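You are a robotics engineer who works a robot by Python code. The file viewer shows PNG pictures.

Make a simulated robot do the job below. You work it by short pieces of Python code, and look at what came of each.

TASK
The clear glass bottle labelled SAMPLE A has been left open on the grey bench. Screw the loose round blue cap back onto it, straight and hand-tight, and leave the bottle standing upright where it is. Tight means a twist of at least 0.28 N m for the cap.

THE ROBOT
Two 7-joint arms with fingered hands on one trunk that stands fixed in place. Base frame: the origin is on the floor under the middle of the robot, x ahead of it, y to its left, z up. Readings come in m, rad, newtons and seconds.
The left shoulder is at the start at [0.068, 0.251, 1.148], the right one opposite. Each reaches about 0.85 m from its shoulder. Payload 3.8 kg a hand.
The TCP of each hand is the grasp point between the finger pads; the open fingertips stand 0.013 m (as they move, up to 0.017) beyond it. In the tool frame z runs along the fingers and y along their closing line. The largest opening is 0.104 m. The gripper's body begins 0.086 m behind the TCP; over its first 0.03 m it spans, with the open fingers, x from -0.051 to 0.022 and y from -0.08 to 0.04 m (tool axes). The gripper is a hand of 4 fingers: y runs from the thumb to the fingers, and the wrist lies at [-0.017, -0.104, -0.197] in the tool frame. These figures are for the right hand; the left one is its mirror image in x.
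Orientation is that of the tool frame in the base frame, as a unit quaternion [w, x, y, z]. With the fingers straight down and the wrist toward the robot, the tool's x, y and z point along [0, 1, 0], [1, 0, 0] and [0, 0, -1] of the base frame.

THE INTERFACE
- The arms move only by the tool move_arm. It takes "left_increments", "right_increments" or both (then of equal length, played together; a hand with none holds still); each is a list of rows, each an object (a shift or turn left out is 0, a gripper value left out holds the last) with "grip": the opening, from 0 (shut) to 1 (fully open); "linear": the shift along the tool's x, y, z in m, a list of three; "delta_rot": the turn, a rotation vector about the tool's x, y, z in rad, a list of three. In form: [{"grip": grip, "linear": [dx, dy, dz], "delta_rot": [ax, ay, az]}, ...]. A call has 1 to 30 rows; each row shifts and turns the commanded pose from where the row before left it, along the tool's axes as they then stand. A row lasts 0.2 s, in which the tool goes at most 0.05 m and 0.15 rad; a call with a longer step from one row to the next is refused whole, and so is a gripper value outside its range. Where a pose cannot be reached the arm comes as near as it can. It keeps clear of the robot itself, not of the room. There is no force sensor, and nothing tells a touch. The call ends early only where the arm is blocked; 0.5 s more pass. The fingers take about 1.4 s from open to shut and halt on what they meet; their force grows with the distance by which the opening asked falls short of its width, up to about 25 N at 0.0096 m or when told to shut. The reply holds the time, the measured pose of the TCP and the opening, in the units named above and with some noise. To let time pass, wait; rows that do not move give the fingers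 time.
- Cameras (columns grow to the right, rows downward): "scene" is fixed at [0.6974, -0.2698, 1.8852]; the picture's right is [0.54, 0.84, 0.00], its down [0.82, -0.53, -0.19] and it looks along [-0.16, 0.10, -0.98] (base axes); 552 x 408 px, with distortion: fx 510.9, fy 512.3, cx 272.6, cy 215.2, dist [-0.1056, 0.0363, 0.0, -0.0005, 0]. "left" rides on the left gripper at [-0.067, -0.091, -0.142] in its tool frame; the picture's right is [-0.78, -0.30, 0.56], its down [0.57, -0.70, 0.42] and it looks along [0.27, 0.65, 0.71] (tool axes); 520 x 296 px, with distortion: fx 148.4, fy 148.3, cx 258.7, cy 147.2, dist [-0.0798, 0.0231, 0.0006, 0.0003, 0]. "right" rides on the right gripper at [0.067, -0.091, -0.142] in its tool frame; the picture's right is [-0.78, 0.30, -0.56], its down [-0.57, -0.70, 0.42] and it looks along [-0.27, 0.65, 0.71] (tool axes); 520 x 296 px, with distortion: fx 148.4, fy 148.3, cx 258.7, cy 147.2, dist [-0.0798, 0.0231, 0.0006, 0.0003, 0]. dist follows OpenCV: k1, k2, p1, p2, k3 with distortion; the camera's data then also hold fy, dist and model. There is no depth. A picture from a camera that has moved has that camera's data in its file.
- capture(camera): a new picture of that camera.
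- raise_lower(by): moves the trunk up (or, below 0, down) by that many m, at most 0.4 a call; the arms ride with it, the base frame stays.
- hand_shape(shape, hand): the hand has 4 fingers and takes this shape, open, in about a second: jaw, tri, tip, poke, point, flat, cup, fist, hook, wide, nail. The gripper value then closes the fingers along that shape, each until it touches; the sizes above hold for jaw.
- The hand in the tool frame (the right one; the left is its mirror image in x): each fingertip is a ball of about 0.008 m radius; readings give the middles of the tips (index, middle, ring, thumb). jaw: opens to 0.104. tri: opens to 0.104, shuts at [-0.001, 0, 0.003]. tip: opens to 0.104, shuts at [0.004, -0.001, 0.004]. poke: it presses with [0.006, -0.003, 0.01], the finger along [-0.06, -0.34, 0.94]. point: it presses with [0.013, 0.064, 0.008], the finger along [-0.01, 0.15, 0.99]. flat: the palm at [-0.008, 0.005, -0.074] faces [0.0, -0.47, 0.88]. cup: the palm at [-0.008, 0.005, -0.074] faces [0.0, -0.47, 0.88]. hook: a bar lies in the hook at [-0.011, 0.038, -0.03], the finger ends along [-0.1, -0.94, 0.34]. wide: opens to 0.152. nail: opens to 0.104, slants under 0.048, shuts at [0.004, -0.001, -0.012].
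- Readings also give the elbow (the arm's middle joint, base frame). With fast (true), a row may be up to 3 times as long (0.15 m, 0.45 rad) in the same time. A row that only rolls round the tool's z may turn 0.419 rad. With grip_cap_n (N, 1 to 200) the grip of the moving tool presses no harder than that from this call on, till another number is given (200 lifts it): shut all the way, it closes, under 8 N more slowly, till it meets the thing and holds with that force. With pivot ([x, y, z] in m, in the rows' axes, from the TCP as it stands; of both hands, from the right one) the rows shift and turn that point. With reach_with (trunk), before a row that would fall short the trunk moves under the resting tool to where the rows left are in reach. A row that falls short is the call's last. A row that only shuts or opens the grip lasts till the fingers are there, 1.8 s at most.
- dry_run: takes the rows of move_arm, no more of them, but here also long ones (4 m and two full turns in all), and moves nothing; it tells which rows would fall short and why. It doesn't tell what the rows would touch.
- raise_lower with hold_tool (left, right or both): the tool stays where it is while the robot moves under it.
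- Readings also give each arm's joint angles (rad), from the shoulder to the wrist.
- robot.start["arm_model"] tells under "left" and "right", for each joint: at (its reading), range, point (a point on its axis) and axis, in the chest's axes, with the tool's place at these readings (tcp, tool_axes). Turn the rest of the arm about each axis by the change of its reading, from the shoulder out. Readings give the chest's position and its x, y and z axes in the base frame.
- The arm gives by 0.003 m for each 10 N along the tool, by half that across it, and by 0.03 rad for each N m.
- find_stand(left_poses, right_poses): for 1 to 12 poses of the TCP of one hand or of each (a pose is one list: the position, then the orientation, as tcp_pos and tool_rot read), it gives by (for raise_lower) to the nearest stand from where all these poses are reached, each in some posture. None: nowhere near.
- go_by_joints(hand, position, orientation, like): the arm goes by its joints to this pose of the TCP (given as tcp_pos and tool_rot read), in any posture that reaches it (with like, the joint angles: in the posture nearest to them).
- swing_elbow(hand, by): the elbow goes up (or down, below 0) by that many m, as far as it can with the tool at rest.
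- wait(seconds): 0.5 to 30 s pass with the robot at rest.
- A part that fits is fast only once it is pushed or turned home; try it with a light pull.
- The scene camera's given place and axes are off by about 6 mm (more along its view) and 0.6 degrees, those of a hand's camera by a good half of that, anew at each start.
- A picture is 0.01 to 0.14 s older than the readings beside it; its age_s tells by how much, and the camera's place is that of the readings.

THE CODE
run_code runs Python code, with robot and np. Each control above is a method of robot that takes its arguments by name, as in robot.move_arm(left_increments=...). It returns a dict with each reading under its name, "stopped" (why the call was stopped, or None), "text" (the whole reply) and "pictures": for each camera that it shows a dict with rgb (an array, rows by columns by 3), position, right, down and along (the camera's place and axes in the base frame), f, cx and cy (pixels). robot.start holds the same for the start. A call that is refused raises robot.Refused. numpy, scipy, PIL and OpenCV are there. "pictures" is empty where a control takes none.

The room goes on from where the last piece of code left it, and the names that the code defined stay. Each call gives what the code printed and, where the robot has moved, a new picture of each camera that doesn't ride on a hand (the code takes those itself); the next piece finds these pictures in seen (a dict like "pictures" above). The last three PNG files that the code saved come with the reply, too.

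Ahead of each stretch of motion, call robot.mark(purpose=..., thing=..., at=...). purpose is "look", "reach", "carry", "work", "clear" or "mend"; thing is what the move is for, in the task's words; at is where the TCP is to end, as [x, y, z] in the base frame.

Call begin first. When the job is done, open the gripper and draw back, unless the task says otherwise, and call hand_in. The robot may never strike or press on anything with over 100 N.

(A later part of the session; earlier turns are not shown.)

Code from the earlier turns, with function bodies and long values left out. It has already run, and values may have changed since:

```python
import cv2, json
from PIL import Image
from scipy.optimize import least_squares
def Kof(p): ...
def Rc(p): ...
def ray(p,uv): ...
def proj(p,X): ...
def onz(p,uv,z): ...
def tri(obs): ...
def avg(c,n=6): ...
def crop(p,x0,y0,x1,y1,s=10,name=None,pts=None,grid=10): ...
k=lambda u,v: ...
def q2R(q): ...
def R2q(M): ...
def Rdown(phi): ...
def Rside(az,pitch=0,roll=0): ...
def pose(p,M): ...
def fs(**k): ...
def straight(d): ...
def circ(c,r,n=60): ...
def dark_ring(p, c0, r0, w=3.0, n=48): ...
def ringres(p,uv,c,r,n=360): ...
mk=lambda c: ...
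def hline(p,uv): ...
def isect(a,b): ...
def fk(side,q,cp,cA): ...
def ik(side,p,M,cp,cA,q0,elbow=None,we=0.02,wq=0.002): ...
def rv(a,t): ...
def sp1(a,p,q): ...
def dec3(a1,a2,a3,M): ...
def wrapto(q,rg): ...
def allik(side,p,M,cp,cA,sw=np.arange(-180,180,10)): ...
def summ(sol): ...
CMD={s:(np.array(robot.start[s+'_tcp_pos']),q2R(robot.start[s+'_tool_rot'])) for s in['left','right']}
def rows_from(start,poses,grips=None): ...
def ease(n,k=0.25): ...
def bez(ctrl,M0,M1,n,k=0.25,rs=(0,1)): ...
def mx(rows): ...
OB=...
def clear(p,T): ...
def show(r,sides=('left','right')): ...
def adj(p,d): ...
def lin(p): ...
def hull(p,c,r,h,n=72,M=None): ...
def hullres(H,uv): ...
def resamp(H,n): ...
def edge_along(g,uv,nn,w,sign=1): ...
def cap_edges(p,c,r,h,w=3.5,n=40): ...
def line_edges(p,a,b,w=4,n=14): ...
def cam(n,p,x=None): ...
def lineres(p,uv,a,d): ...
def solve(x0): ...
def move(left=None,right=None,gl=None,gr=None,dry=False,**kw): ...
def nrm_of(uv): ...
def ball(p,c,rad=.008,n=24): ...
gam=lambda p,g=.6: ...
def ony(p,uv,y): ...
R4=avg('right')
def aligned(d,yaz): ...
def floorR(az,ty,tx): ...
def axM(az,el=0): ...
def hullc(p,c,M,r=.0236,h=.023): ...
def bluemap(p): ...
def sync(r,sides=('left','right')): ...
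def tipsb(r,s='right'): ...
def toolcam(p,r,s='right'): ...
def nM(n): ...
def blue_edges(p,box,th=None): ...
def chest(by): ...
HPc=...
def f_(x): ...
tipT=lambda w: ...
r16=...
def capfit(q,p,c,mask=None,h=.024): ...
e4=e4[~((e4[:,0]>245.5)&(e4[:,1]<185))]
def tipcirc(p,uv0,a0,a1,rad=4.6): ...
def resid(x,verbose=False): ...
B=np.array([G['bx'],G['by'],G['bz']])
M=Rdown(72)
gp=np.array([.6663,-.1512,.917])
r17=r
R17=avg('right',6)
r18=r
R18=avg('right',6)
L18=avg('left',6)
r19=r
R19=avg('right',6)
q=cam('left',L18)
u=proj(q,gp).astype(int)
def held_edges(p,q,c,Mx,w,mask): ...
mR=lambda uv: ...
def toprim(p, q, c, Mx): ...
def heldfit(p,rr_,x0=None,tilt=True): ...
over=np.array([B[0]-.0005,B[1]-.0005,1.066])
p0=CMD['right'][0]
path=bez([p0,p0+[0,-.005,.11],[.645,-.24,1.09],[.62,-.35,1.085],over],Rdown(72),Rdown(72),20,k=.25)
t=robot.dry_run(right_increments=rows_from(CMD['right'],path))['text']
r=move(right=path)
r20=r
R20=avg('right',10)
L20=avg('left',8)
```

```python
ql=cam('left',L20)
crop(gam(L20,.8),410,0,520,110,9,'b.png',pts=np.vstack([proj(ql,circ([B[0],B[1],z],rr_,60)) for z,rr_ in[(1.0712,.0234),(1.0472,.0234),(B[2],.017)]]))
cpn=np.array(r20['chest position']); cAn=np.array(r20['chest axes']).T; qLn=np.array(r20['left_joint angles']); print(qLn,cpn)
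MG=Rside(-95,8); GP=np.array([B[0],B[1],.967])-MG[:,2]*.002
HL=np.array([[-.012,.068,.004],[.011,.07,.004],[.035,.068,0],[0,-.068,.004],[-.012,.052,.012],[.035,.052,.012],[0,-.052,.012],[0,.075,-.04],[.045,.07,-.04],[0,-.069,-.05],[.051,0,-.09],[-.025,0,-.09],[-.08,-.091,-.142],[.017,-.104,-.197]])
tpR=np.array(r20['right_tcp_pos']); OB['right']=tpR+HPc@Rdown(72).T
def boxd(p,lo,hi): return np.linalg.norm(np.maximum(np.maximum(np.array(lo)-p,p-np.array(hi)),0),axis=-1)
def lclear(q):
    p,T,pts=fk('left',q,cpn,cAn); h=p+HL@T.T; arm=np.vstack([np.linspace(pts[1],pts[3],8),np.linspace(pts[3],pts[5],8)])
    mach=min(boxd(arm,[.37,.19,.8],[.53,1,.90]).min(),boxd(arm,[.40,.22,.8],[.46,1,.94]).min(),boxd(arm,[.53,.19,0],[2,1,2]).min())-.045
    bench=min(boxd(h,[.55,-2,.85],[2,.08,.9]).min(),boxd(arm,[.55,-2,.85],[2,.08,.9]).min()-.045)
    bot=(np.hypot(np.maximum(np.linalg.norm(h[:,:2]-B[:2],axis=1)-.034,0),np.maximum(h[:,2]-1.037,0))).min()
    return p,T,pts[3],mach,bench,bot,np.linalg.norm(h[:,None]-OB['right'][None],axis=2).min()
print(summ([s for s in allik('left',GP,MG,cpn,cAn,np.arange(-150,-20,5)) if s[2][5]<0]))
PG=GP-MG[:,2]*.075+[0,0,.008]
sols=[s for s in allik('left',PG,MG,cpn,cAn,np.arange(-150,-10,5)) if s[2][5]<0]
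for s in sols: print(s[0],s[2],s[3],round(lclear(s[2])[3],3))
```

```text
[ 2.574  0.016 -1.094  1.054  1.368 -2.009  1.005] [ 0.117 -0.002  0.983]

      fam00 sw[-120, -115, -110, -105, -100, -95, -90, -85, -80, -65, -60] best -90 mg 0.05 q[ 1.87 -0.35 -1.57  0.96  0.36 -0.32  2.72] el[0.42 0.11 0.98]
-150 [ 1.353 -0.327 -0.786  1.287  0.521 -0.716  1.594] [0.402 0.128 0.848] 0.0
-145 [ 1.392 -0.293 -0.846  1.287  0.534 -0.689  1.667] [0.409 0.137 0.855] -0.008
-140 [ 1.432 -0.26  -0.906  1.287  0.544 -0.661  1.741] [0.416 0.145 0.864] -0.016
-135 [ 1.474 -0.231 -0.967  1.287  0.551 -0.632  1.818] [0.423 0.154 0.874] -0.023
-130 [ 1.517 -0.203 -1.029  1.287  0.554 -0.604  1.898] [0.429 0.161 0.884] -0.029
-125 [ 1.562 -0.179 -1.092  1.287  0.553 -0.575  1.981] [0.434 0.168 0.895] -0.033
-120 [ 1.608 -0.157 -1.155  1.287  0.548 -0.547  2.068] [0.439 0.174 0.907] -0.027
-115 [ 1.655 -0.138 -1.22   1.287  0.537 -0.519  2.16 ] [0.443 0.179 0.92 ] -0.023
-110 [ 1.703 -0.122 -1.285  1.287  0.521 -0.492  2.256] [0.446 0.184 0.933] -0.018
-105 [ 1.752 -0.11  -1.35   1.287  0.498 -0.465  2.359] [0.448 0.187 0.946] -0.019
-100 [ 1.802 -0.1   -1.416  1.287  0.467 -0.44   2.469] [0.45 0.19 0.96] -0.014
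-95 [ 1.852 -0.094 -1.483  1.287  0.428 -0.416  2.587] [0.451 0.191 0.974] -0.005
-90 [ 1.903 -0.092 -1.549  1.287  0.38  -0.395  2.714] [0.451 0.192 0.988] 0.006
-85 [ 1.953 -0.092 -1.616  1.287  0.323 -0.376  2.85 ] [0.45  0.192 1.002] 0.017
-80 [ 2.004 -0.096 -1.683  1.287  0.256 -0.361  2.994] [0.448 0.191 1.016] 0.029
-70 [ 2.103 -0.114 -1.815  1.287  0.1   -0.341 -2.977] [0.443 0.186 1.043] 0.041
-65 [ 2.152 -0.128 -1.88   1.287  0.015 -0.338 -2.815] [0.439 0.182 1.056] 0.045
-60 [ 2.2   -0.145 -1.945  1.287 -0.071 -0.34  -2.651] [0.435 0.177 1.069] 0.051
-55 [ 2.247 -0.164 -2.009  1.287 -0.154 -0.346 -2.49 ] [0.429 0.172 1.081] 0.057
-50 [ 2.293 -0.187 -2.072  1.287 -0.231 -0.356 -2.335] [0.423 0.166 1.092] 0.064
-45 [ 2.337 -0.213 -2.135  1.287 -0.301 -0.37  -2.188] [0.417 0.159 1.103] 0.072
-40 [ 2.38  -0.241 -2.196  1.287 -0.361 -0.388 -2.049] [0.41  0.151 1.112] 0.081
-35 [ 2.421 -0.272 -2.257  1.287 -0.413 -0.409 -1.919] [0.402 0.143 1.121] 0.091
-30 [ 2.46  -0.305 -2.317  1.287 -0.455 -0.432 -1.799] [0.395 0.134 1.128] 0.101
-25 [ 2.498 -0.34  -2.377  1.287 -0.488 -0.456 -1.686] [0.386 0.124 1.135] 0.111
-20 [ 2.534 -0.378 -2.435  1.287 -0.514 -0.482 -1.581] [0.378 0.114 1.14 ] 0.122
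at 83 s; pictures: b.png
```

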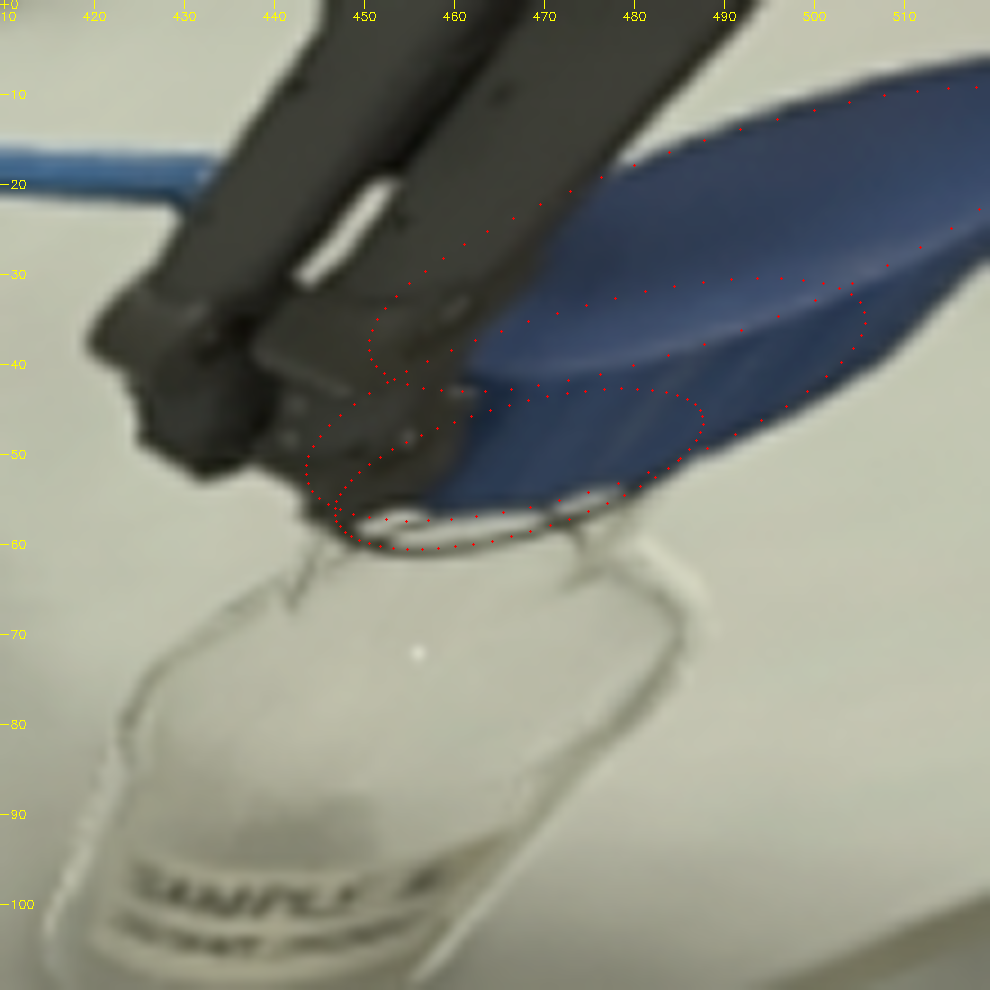

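```python
MG=Rside(-95,10); GP=np.array([B[0],B[1],.967])
for back,up,pit,az in[(.06,.015,22,-95),(.06,.025,28,-95),(.05,.02,24,-95),(.07,.025,28,-95),(.06,.02,25,-100),(.06,.02,25,-90)]:
    Mp=Rside(az,pit); Pp=GP-Rside(-95,0)[:,2]*back+[0,0,up]
    for sw in[-80,-90,-110]:
        so=[s for s in allik('left',Pp,Mp,cpn,cAn,[sw]) if s[2][5]<0 and s[2][1]<1.57]
        if not so: print(back,up,pit,az,sw,'none'); continue
        q1=so[0][2]; tr=[lclear(qLn+(q1-qLn)*t) for t in np.linspace(0,1,31)]; c=np.array([t[3:] for t in tr])
        print(back,up,pit,az,sw,q1.round(2),so[0][3],'min mach/bench/bottle/right',c.min(0),'end',c[-1])
```

```text
0.06 0.015 22 -95 -80 [ 2.07 -0.18 -1.63  1.17  0.91 -0.47  2.26] [0.439 0.165 1.036] min mach/bench/bottle/right [0.049 0.045 0.034 0.085] end [0.049 0.045 0.034 0.085]
0.06 0.015 22 -95 -90 [ 1.97 -0.18 -1.49  1.17  0.88 -0.55  2.13] [0.443 0.164 1.011] min mach/bench/bottle/right [0.034 0.045 0.034 0.085] end [0.034 0.045 0.034 0.085]
0.06 0.015 22 -95 -110 [ 1.79 -0.22 -1.23  1.17  0.78 -0.69  1.9 ] [0.441 0.154 0.961] min mach/bench/bottle/right [0.012 0.045 0.034 0.085] end [0.012 0.045 0.034 0.085]
0.06 0.025 28 -95 -80 [ 2.11 -0.21 -1.59  1.11  1.12 -0.56  2.01] [0.433 0.155 1.05 ] min mach/bench/bottle/right [0.057 0.055 0.034 0.08 ] end [0.058 0.055 0.034 0.08 ]
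0.06 0.025 28 -95 -90 [ 2.02 -0.21 -1.46  1.11  1.04 -0.64  1.93] [0.438 0.154 1.026] min mach/bench/bottle/right [0.05  0.055 0.034 0.08 ] end [0.05  0.055 0.034 0.08 ]
0.06 0.025 28 -95 -110 [ 1.84 -0.26 -1.2   1.11  0.87 -0.8   1.77] [0.438 0.143 0.98 ] min mach/bench/bottle/right [0.029 0.055 0.034 0.08 ] end [0.029 0.055 0.034 0.08 ]
0.05 0.02 24 -95 -80 [ 2.08 -0.22 -1.61  1.11  1.01 -0.5   2.15] [0.434 0.151 1.041] min mach/bench/bottle/right [0.057 0.05  0.028 0.078] end [0.059 0.05  0.028 0.078]
0.05 0.02 24 -95 -90 [ 1.99 -0.23 -1.48  1.11  0.95 -0.57  2.04] [0.438 0.15  1.017] min mach/bench/bottle/right [0.046 0.05  0.028 0.078] end [0.046 0.05  0.028 0.078]
0.05 0.02 24 -95 -110 [ 1.81 -0.26 -1.22  1.11  0.82 -0.72  1.84] [0.437 0.14  0.97 ] min mach/bench/bottle/right [0.027 0.05  0.028 0.078] end [0.027 0.05  0.028 0.078]
0.07 0.025 28 -95 -80 [ 2.11 -0.17 -1.59  1.15  1.11 -0.56  2.03] [0.436 0.166 1.051] min mach/bench/bottle/right [0.052 0.055 0.041 0.086] end [0.052 0.055 0.041 0.086]
0.07 0.025 28 -95 -90 [ 2.02 -0.18 -1.46  1.15  1.03 -0.65  1.95] [0.441 0.165 1.026] min mach/bench/bottle/right [0.045 0.055 0.041 0.086] end [0.045 0.055 0.041 0.086]
0.07 0.025 28 -95 -110 [ 1.84 -0.22 -1.2   1.15  0.87 -0.81  1.77] [0.441 0.153 0.978] min mach/bench/bottle/right [0.02  0.055 0.041 0.086] end [0.02  0.055 0.041 0.086]
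0.06 0.02 25 -100 -80 [ 2.08 -0.19 -1.61  1.09  1.26 -0.43  1.86] [0.437 0.161 1.042] min mach/bench/bottle/right [0.052 0.05  0.03  0.079] end [0.053 0.05  0.03  0.079]
0.06 0.02 25 -100 -90 [ 2.   -0.19 -1.48  1.09  1.18 -0.51  1.79] [0.441 0.16  1.019] min mach/bench/bottle/right [0.042 0.05  0.03  0.079] end [0.042 0.05  0.03  0.079]
0.06 0.02 25 -100 -110 [ 1.82 -0.23 -1.21  1.09  1.01 -0.68  1.64] [0.44  0.15  0.973] min mach/bench/bottle/right [0.02  0.05  0.03  0.079] end [0.02  0.05  0.03  0.079]
0.06 0.02 25 -90 -80 [ 2.09 -0.2  -1.6   1.19  0.87 -0.62  2.31] [0.435 0.157 1.044] min mach/bench/bottle/right [0.055 0.05  0.034 0.082] end [0.055 0.05  0.034 0.086]
0.06 0.02 25 -90 -90 [ 2.   -0.21 -1.47  1.19  0.82 -0.69  2.2 ] [0.439 0.156 1.019] min mach/bench/bottle/right [0.044 0.05  0.034 0.086] end [0.044 0.05  0.034 0.086]
0.06 0.02 25 -90 -110 [ 1.81 -0.25 -1.22  1.19  0.69 -0.83  1.98] [0.438 0.145 0.968] min mach/bench/bottle/right [0.022 0.05  0.034 0.086] end [0.022 0.05  0.034 0.086]
at 83 s; pictures: none, as the robot has not moved
```

```python
Mp=Rside(-95,28); Pp=GP-Rside(-95,0)[:,2]*.06+[0,0,.025]
q1=[s for s in allik('left',Pp,Mp,cpn,cAn,[-82]) if s[2][5]<0 and s[2][1]<1.57][0][2]
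robot.mark(purpose='reach',thing='clear glass bottle labelled SAMPLE A',at=GP.tolist())
r=robot.go_by_joints(hand='left',position=Pp.tolist(),orientation=R2q(Mp),like=q1.tolist()); show(r); print(r['chest position']); r21=r
CMD['left']=(Pp,Mp)
L21=avg('left',8); R21=avg('right',4); S21=avg('scene',3)
crop(L21,0,0,520,296,3,'a.png',grid=20)
ql=cam('left',L21); u=proj(ql,B).astype(int); print(u)
crop(gam(L21,.8),max(u[0]-70,0),max(u[1]-70,0),u[0]+70,u[1]+100,6,'b.png',pts=np.vstack([proj(ql,circ([B[0],B[1],z],rr_,40)) for z,rr_ in[(1.0712,.0234),(1.0472,.0234),(B[2],.017),(.9,.034)]]))
```

```text
t 85.8 stopped None
left [0.6224, -0.3145, 0.9909] [0.348, 0.632, 0.579, -0.38] w 0.1038 q [2.053, -0.197, -1.491, 1.141, 1.049, -0.63, 1.976] el [0.4351, 0.1563, 1.0343]
   tips [[-0.0118, 0.0586, 0.003], [0.0107, 0.0603, 0.0043], [0.0347, 0.06, 0.0008], [0.0, -0.0603, 0.0003]]
right [0.6176, -0.3756, 1.0653] [0.0, 0.156, 0.988, -0.002] w 0.0369 q [2.436, 0.794, -1.578, 0.838, 2.215, -1.812, -0.962] el [0.3379, -0.4589, 1.1103]
   tips [[0.0088, 0.0274, 0.0038], [-0.0112, 0.0251, 0.0041], [-0.0301, -0.0052, -0.0635], [0.0, -0.0306, 0.0026]]
[0.1171, -0.0019, 0.9828]
[315 153]
at 86 s; pictures: scene, a.png, b.png
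```

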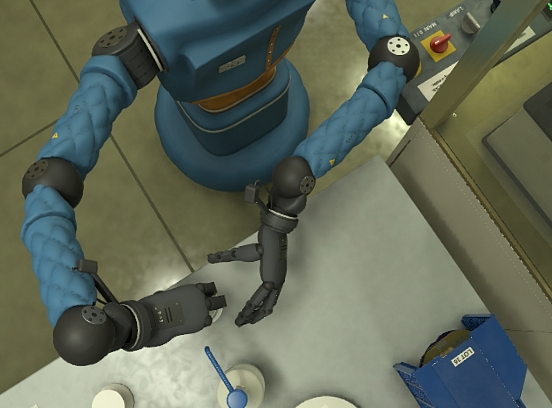

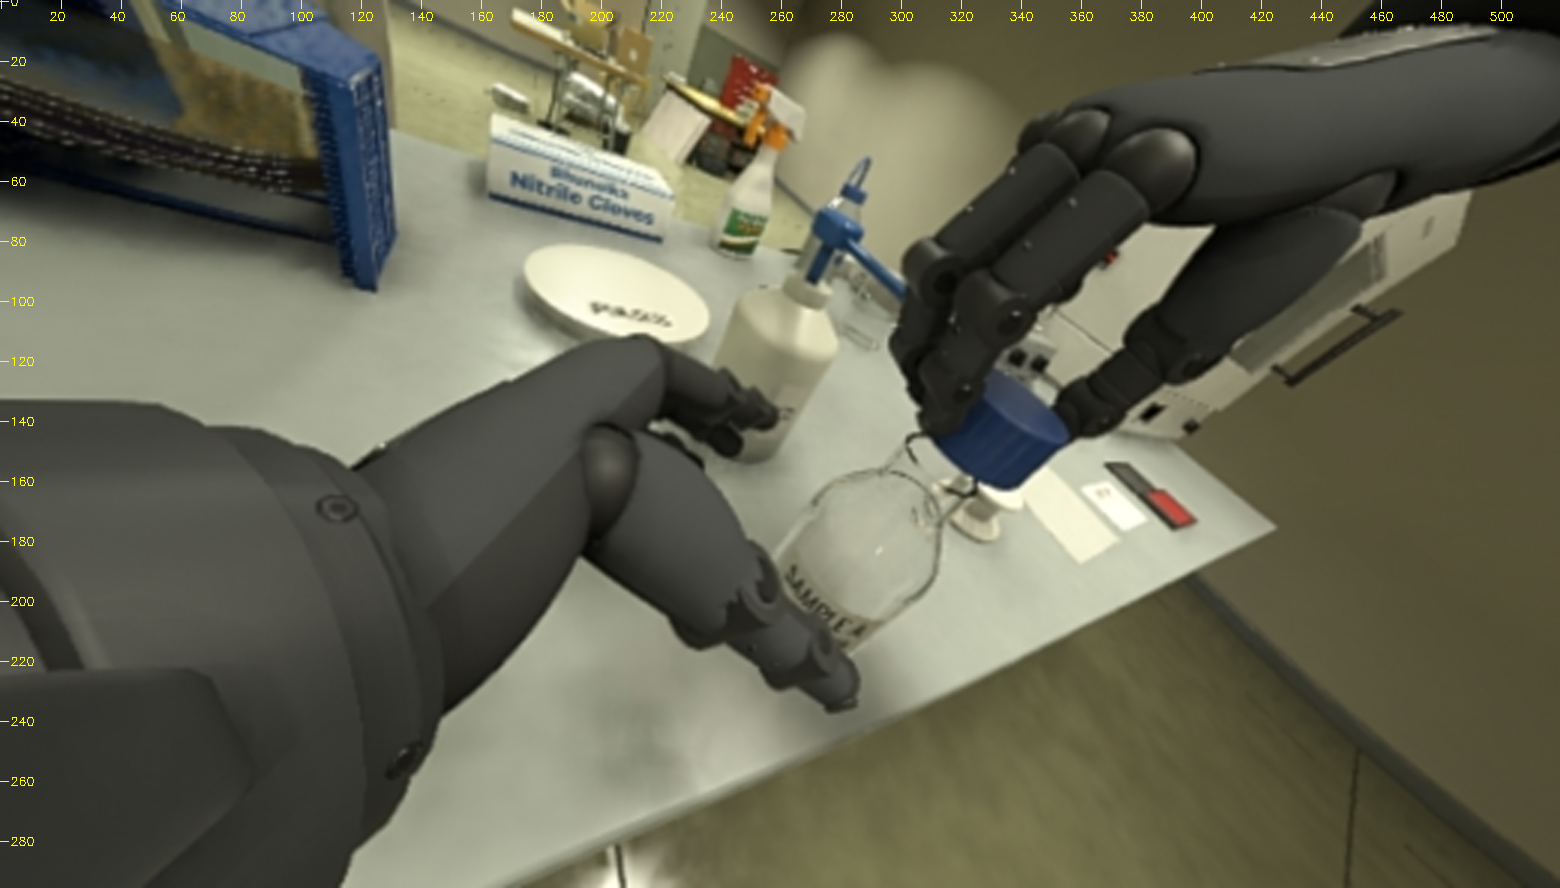

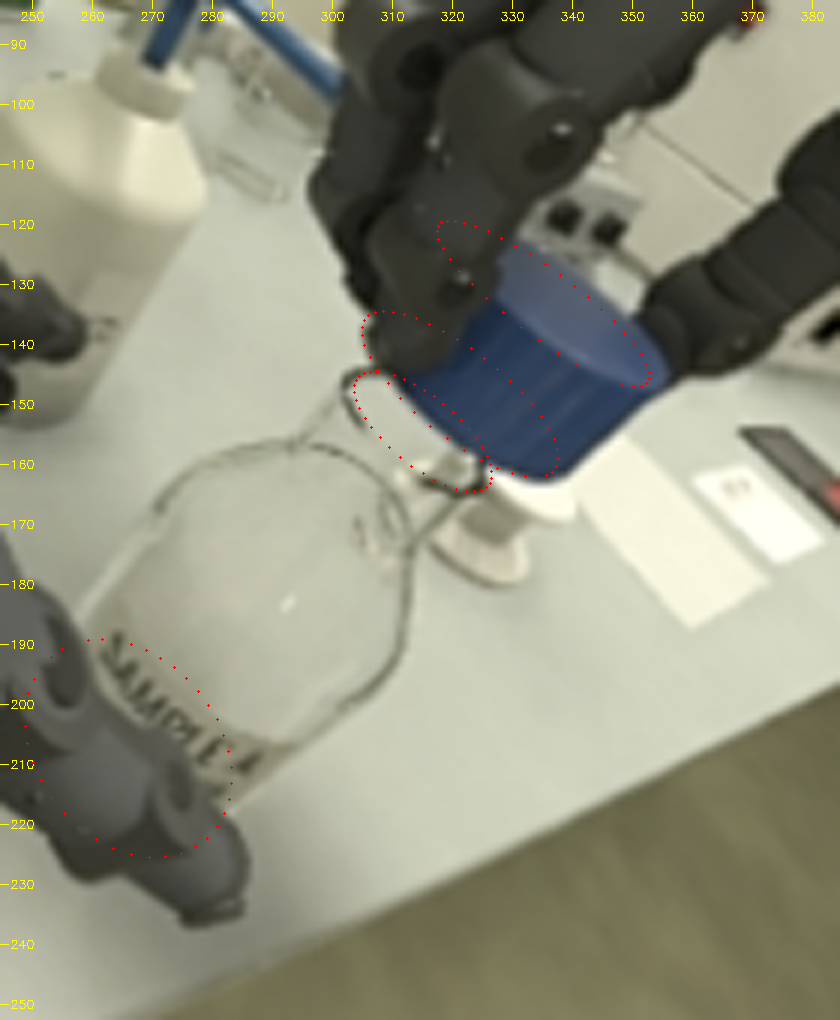

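```python
ql=cam('left',L21); em=dark_ring(L21,onz(ql,[313.8,154.3],B[2]),.017,2); em=em[~((em[:,0]>307)&(em[:,1]<160)&(em[:,1]-em[:,0]<-160))]
f=least_squares(lambda x:ringres(ql,em,[x[0],x[1],B[2]],.017),B[:2],loss='soft_l1',f_scale=.3,x_scale=.001); print('mouth from left',f.x*1000,f.fun.std())
GP=np.array([B[0]+.0005,B[1],.968]); MG=Rside(-95,10)
path=bez([CMD['left'][0],GP+[.002,.022,.004],GP],CMD['left'][1],MG,7)
t=robot.dry_run(left_increments=rows_from(CMD['left'],path))['text']; print(t)
if t.startswith('every'):
    r=robot.hand_shape(shape='tri',hand='left')
    r=move(left=path,gl=[1,1,1,1,.95,.9,.85]); r22=r
    L22=avg('left',8); S22=avg('scene',3); R22=avg('right',4)
    crop(gam(L22,.8),200,80,380,260,6,'a.png',pts=np.vstack([ball(cam('left',L22),t_) for t_ in tipsb(r,'left')[[0,1,3]]]+[proj(cam('left',L22),circ([B[0],B[1],.968],.034,40))]))
    crop(gam(R22,.8),150,110,310,260,6,'b.png')
```

```text
mouth from left [ 609.766 -366.869] 1.7464741481775832
every row is in reach
left fingertips at the last pose, as now bent (base frame): [[0.676, -0.386, 0.979], [0.677, -0.383, 0.957], [0.678, -0.375, 0.934], [0.557, -0.371, 0.968]]
{'left_increments': [0.011, 0.054]}
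t 88.6 stopped None
left [0.6171, -0.3746, 0.968] [0.432, 0.566, 0.517, -0.475] w 0.0884 q [1.805, -0.349, -1.429, 0.981, 0.503, -0.391, 2.393] el [0.4238, 0.1132, 0.9652]
   tips [[-0.0114, 0.0504, 0.0044], [0.0105, 0.0522, 0.0043], [0.0298, -0.0078, -0.0536], [0.0001, -0.0516, 0.0033]]
   err left [-0.2  1.   0. ] mm rot(base) [ 0.11  0.11 -0.28]
["left joints allow a turn about the tool's z of: [0.524, -0.524]"]
at 89 s; pictures: scene, a.png, b.png
```

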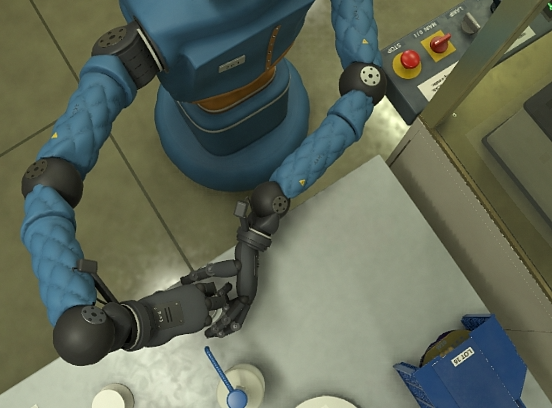

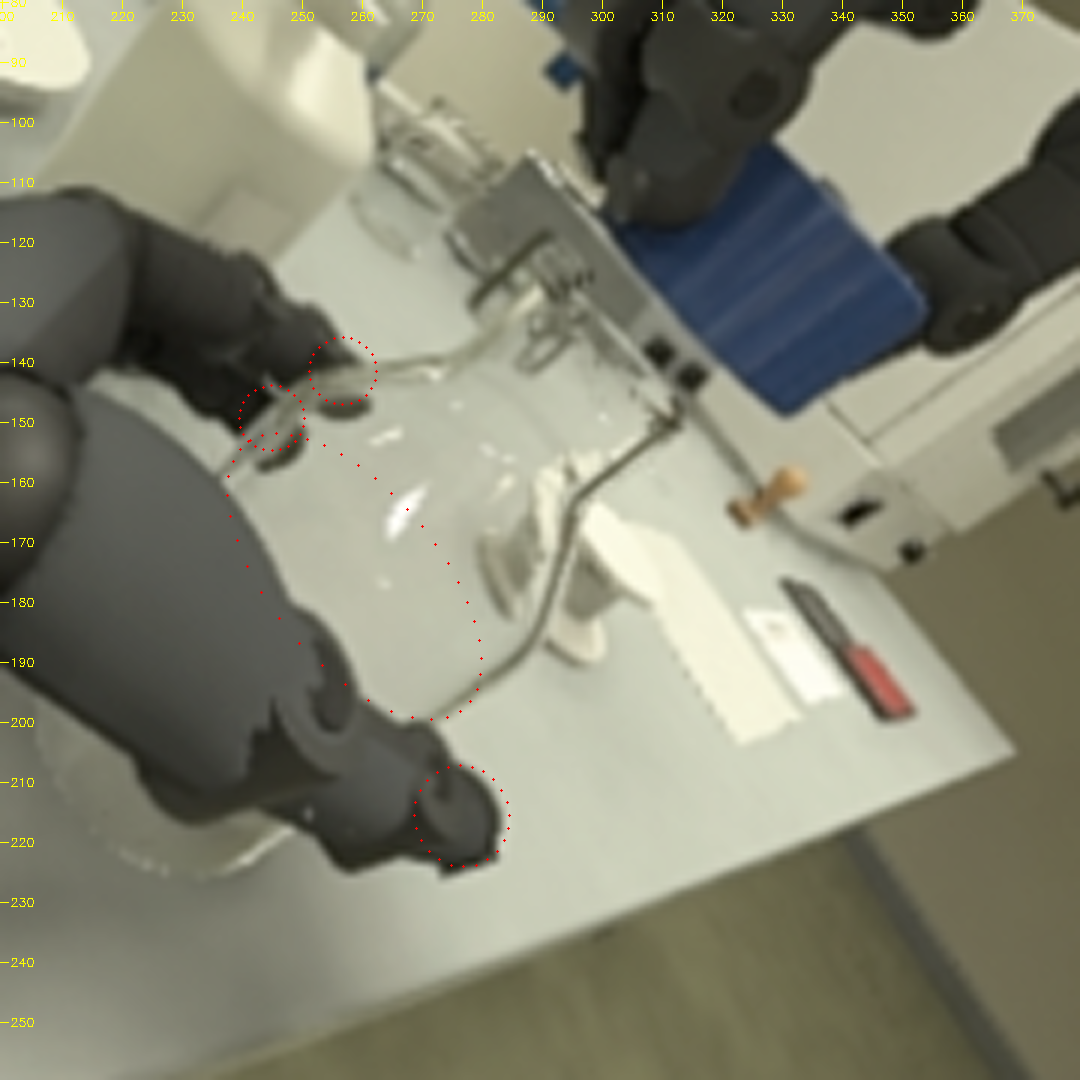

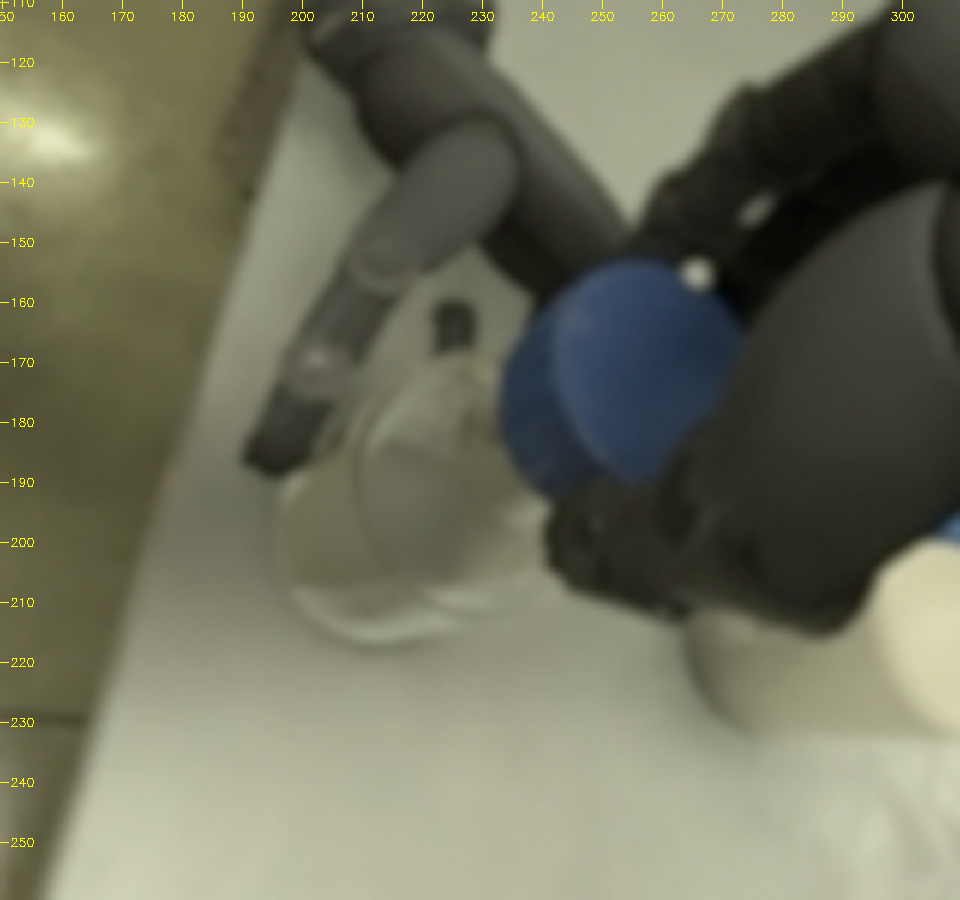

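```python
r=move(left=[CMD['left']]*3,gl=[0,0,0],grip_cap_n=14); show(r,['right']); r23=r
L23=avg('left',12); R23=avg('right',8)
ql=cam('left',L23)
def upright(p,q,c,wid=.09,hei=.10,s=.0001,name=None,segs=None):
    # resample onto the vertical plane through c that faces the camera
    v=c-q['position']; v[2]=0; v/=np.linalg.norm(v); u=np.cross(v,[0,0,1.])
    a=np.arange(-wid/2,wid/2,s); b=np.arange(hei/2,-hei/2,-s); A_,B_=np.meshgrid(a,b)
    Pn=c+A_[...,None]*u+B_[...,None]*np.array([0,0,1.]); uv=proj(q,Pn[::10,::10].reshape(-1,3)).reshape(Pn[::10,::10].shape[0],-1,2).astype(np.float32)
    gx,gy=np.meshgrid(np.arange(len(a))/10,np.arange(len(b))/10); uv=cv2.remap(uv,gx.astype(np.float32),gy.astype(np.float32),cv2.INTER_LINEAR,borderMode=cv2.BORDER_REPLICATE)
    im=cv2.remap(p['rgb'],uv[...,0],uv[...,1],cv2.INTER_CUBIC).copy()
    for mm in range(-int(wid*500)//10*10,int(wid*500),10):
        x=int((mm/1000+wid/2)/s); cv2.line(im,(x,0),(x,10),(255,255,0),1); cv2.putText(im,str(mm),(x-10,24),0,.45,(255,255,0),1)
    for z in np.arange(np.ceil((c[2]-hei/2)*100)/100,c[2]+hei/2,.01):
        y=int((c[2]+hei/2-z)/s); cv2.line(im,(0,y),(10,y),(255,255,0),1); cv2.putText(im,'%.2f'%z,(12,y+4),0,.45,(255,255,0),1)
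    im[::6,len(a)//2]=(255,0,0)
    if name: Image.fromarray(im).save(name)
    return im,u
cc=np.array([B[0],B[1],1.04])
a,u=upright(gam(L22,.8),cam('left',L22),cc,.08); b,u=upright(gam(L23,.8),ql,cc,.08); print(u,ql['position']); Image.fromarray(np.hstack([a,b])).save('a.png')
Image.fromarray(np.hstack([crop(gam(p,.8),185,140,285,225,7) for p in(R22,R23)])).save('b.png')
```

```text
{'left_increments': [0.0, 0.0]}
t 90.8 stopped None
left [0.6175, -0.3748, 0.9677] [0.433, 0.565, 0.518, -0.475] w 0.063 q [1.805, -0.351, -1.428, 0.979, 0.501, -0.391, 2.391] el [0.4215, 0.1135, 0.9645]
   tips [[-0.0091, 0.0375, 0.0043], [0.0103, 0.0388, 0.0048], [0.0301, -0.0061, -0.0618], [0.0009, -0.0395, 0.0026]]
   err left [ 0.2  0.8 -0.3] mm rot(base) [ 0.05  0.16 -0.1 ]
["left joints allow a turn about the tool's z of: [0.524, -0.524]"]
t 90.8 stopped None
right [0.6177, -0.3758, 1.0653] [0.0, 0.156, 0.988, -0.002] w 0.0369 q [2.435, 0.796, -1.578, 0.84, 2.215, -1.81, -0.962] el [0.3412, -0.4627, 1.1129]
   tips [[0.0088, 0.0274, 0.0038], [-0.0112, 0.0251, 0.0041], [-0.0301, -0.0052, -0.0635], [0.0, -0.0306, 0.0026]]
[-0.86 -0.51  0.  ] [ 0.536 -0.239  1.056]
at 91 s; pictures: scene, a.png, b.png
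```

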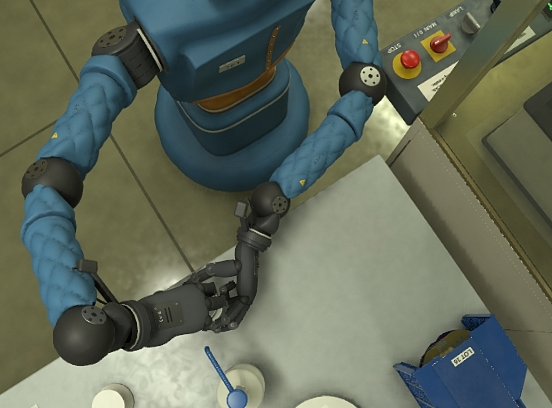

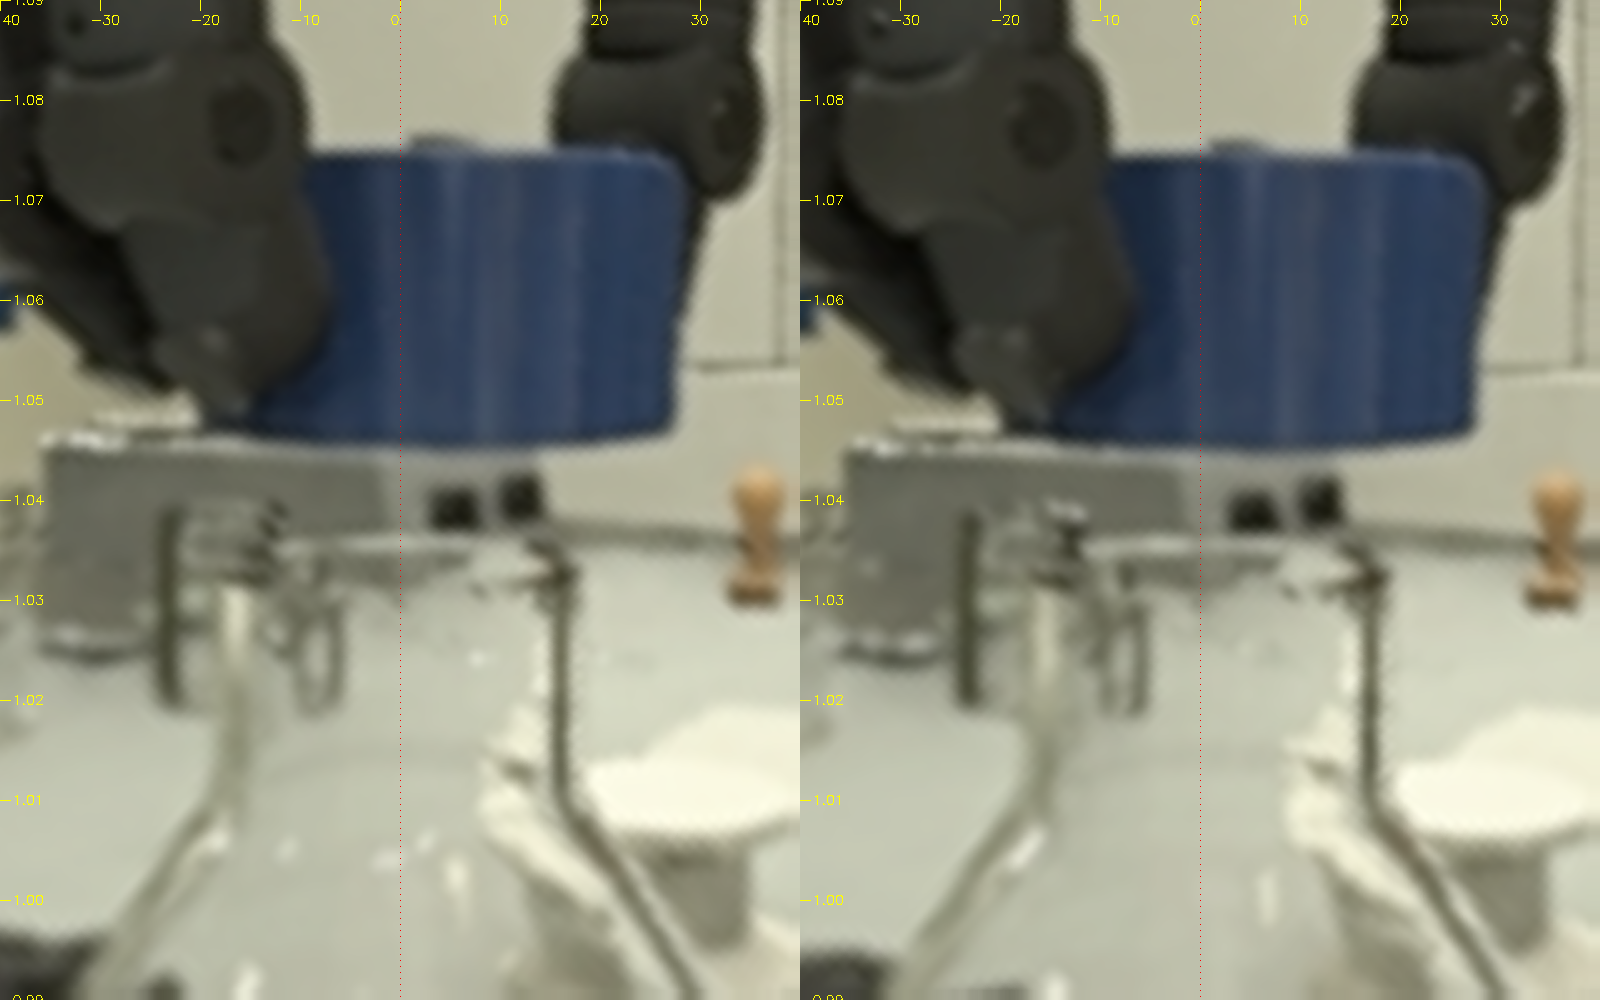

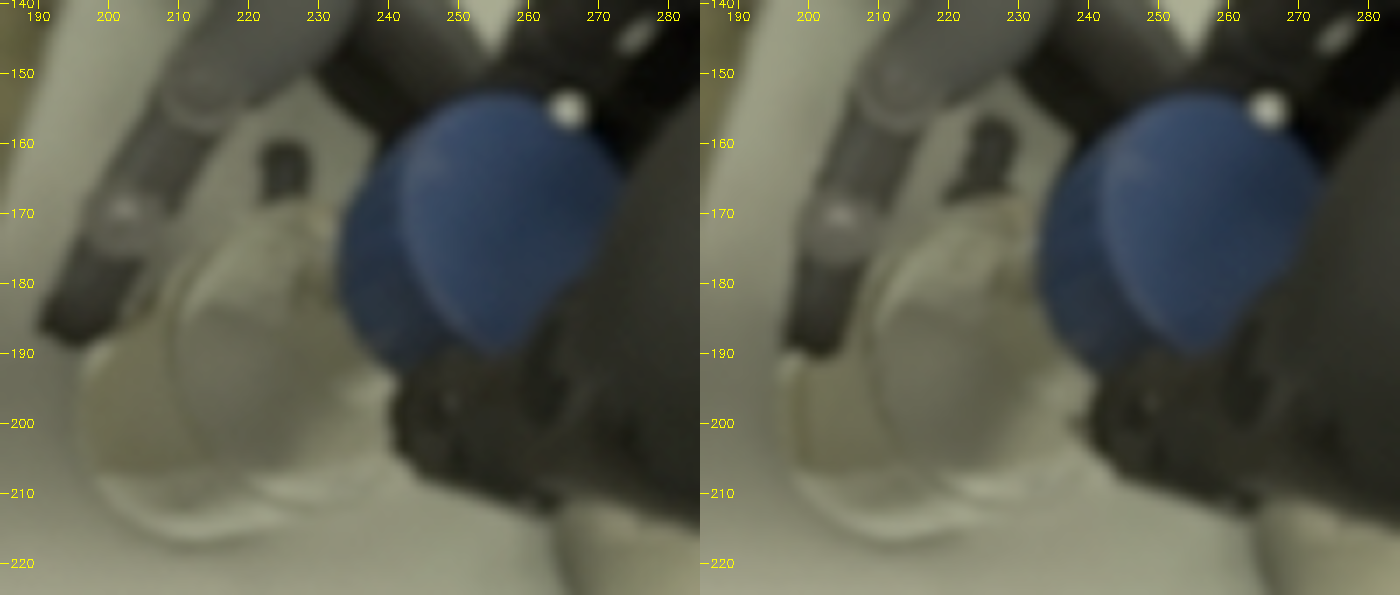

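```python
def ring_arc(p,q,c,rad,mask,w=2.0):
    e=dark_ring(dict(q,rgb=p['rgb']),c,rad,w,72); uv=proj(q,circ(c,rad,72)); return e[mask(uv)]
# shoulder ring in the earlier view, axis known from the mouth in the same picture
q4=cam('right',R4); fm=least_squares(lambda x:ringres(q4,e4,[x[0],x[1],B[2]],.017),B[:2],x_scale=.001); print('mouth R4',fm.x*1000)
es=np.array([(208.3,190),(208.8,185),(210.8,180),(214,175.5),(209,196),(211,202),(214.5,207),(219,210.8),(224,212.5)])
fs_=least_squares(lambda x:ringres(q4,es,[fm.x[0],fm.x[1],x[0]],x[1]),[.99,.033],x_scale=.001); zs,rs=fs_.x
m4=lambda uv:(uv[:,0]<224)&(uv[:,1]>176)
for _ in range(2):
    es=ring_arc(R4,q4,[fm.x[0],fm.x[1],zs],rs,m4,1.5); fs_=least_squares(lambda x:ringres(q4,es,[fm.x[0],fm.x[1],x[0]],x[1]),[zs,rs],x_scale=.001,loss='soft_l1',f_scale=.3); zs,rs=fs_.x
print('shoulder ring',zs,rs,fs_.fun.std()); ims=[crop(gam(R4,.8),190,160,260,225,7,pts=es)]
for p in(R20,R22,R23):
    q=cam('right',p); c=B[:2].copy()
    for _ in range(3):
        es=ring_arc(p,q,[c[0],c[1],zs],rs,lambda uv:(uv[:,0]<225)&(uv[:,1]>176),1.5); f=least_squares(lambda x:ringres(q,es,[x[0],x[1],zs],rs),c,x_scale=.001,loss='soft_l1',f_scale=.3); c=f.x
    cz=1.0595; x=np.array([B[0],B[1]])
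    for w in[3,1.5]:
        e=held_edges(p,q,[x[0],x[1],cz],np.eye(3),w,mR); g=least_squares(lambda x:hullres(hullc(q,[x[0],x[1],cz],np.eye(3),.0234,.024),e),x,x_scale=.001); x=g.x
    print('bottle',c*1000,f.fun.std().round(2),'cap',x*1000,g.fun.std().round(2),'cap-bottle along u',((x-c)@u[:2]*1000).round(1),'v',((x-c)@[.51,-.86]*1000).round(1))
    ims.append(crop(gam(p,.8),190,160,260,225,7,pts=es))
Image.fromarray(np.hstack([ims[0],ims[2],ims[3]])).save('a.png')
```

```text
mouth R4 [ 616.492 -375.568]
shoulder ring 0.9850745128460648 0.03504706540161189 0.2164769393727463
bottle [ 617.131 -375.243] 0.33 cap [ 615.136 -374.413] 0.36 cap-bottle along u 1.3 v -1.7
bottle [ 617.525 -375.152] 0.52 cap [ 614.844 -374.603] 0.42 cap-bottle along u 2.0 v -1.8
bottle [ 616.577 -374.877] 0.86 cap [ 614.609 -374.489] 0.41 cap-bottle along u 1.5 v -1.3
at 91 s; pictures: a.png
```

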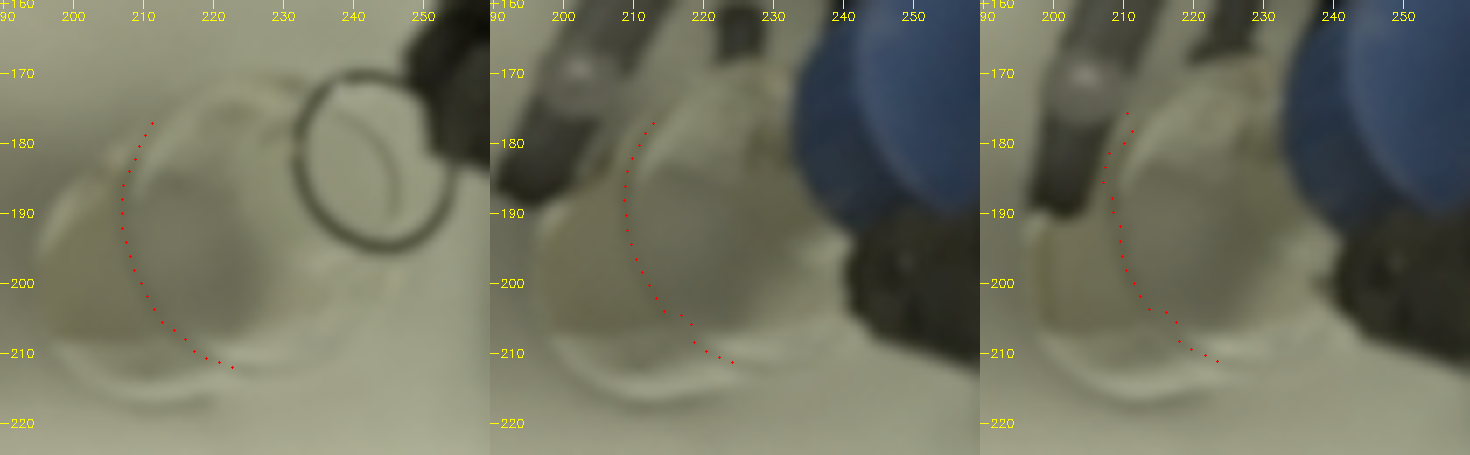

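```python
p0,M=CMD['right']; al=p0+[.0029,.0009,0]
robot.mark(purpose='carry',thing='loose round blue cap onto the bottle',at=(al+[0,0,-.03]).tolist())
path=[(p0+[.002,.0006,-.001],M),(al+[0,0,-.003],M)]+[(al+[0,0,-d_],M) for d_ in[.006,.010,.014,.018,.0215,.024]]
r=move(right=path); r24=r
def look(tag='a',prev=None):
    Lp=avg('left',8); Rp=avg('right',6)
    a,_=upright(gam(Lp,.8),cam('left',Lp),np.array([B[0],B[1],1.035]),.11,.09)
    b=crop(gam(Rp,.7),205,130,295,220,10)
    Image.fromarray(np.hstack([a[:900],b])).save(tag+'.png'); return Lp,Rp
L24,R24=look()
```

```text
{'right_increments': [0.004, 0.0]}
t 92.7 stopped None
right [0.6167, -0.374, 1.0426] [0.0, 0.156, 0.988, -0.002] w 0.0369 q [2.389, 0.846, -1.566, 0.934, 2.206, -1.754, -0.948] el [0.336, -0.4718, 1.0964]
   tips [[0.0088, 0.0274, 0.0038], [-0.0112, 0.0251, 0.0041], [-0.0301, -0.0052, -0.0635], [0.0, -0.0306, 0.0026]]
   err right [-2.5  1.2  0.6] mm rot(base) [-0.23  0.04  0.05]
["right joints allow a turn about the tool's z of: [3.142, -0.349]"]
at 93 s; pictures: scene, a.png
```

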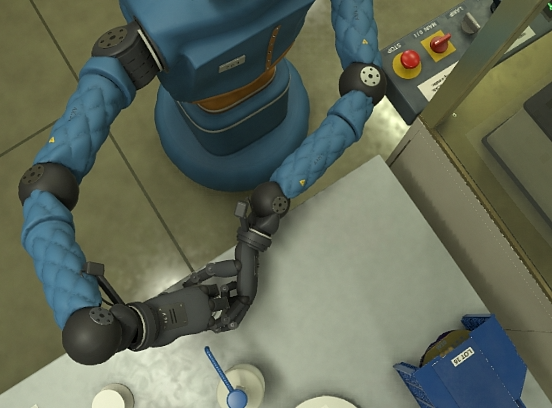

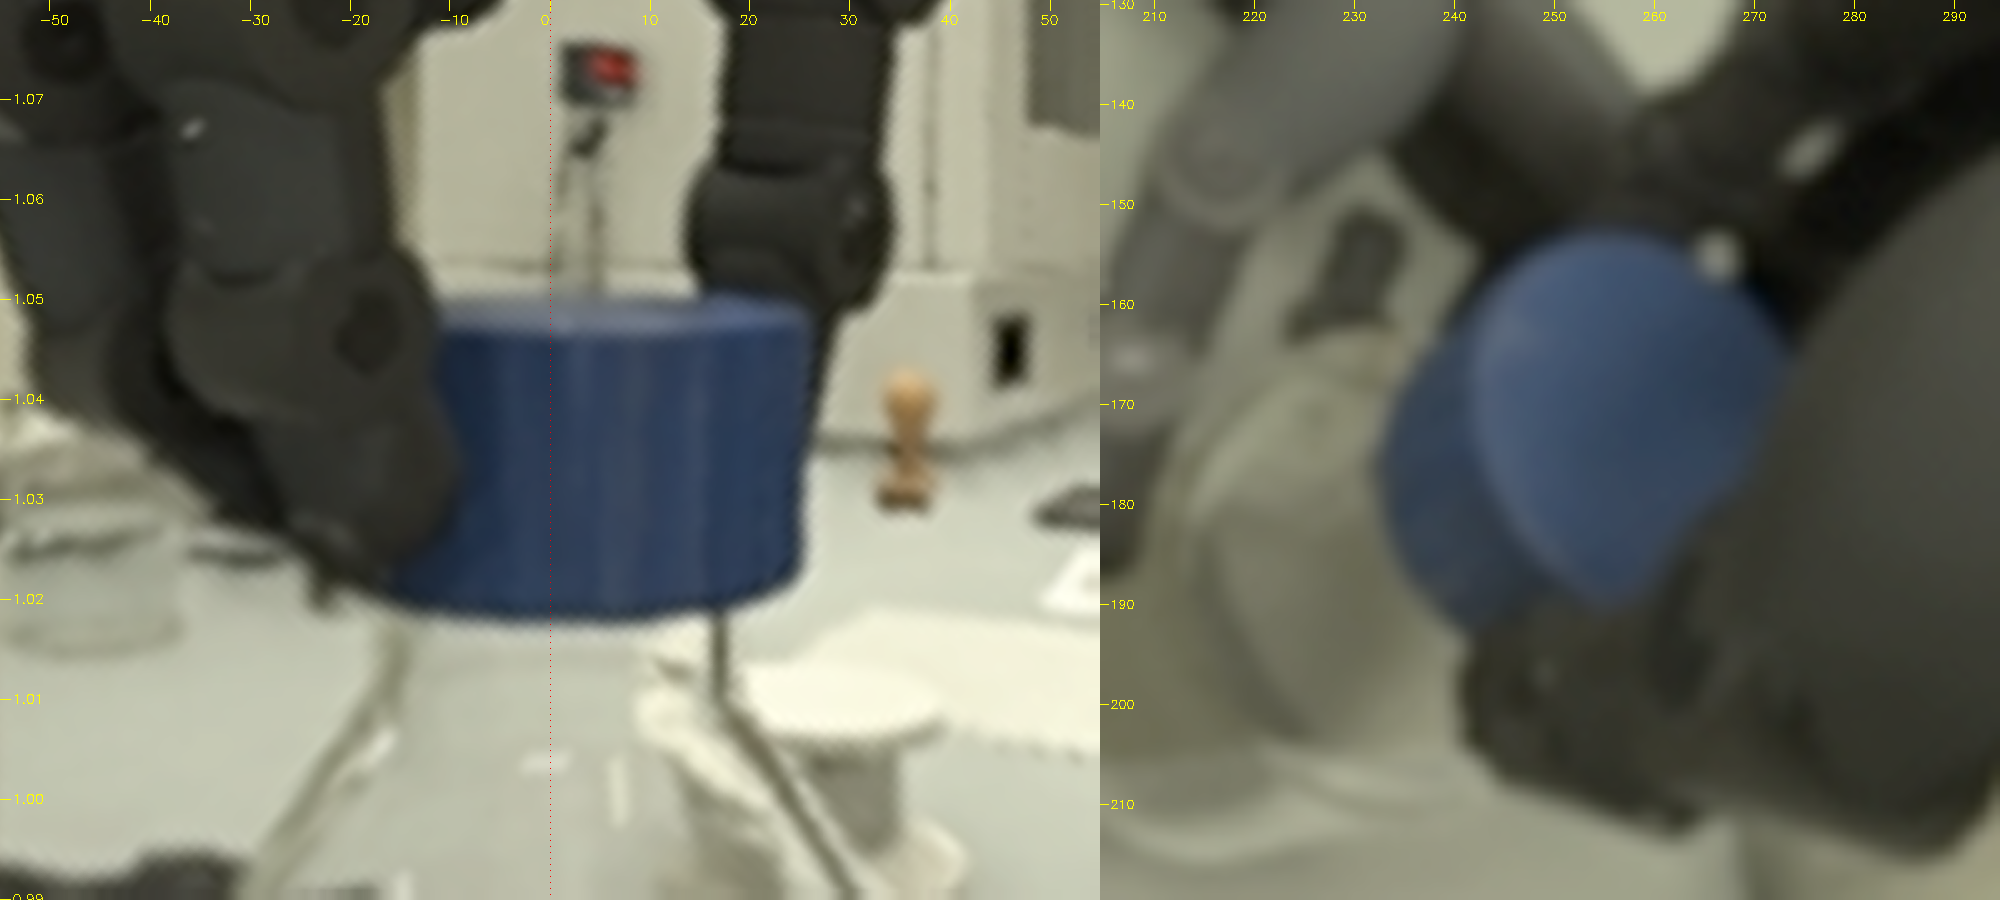

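```python
p0,M=CMD['right']
path=[(p0+np.array([.0007,.0004,0])*min(1,(i+1)/2)+[0,0,-d_],M) for i,d_ in enumerate([.002,.004,.006,.0075])]
r=move(right=path); r25=r
L25,R25=look()
```

```text
{'right_increments': [0.002, 0.0]}
t 93.7 stopped None
right [0.6193, -0.3744, 1.0362] [0.0, 0.155, 0.988, -0.001] w 0.0369 q [2.375, 0.855, -1.562, 0.949, 2.206, -1.742, -0.948] el [0.3361, -0.4749, 1.0916]
   tips [[0.0088, 0.0274, 0.0038], [-0.0104, 0.024, 0.0041], [-0.0301, -0.0052, -0.0635], [0.0, -0.0306, 0.0026]]
   err right [-0.6  0.4  1.7] mm rot(base) [-0.11  0.02  0.17]
["right joints allow a turn about the tool's z of: [3.142, -0.349]"]
at 94 s; pictures: scene, a.png
```

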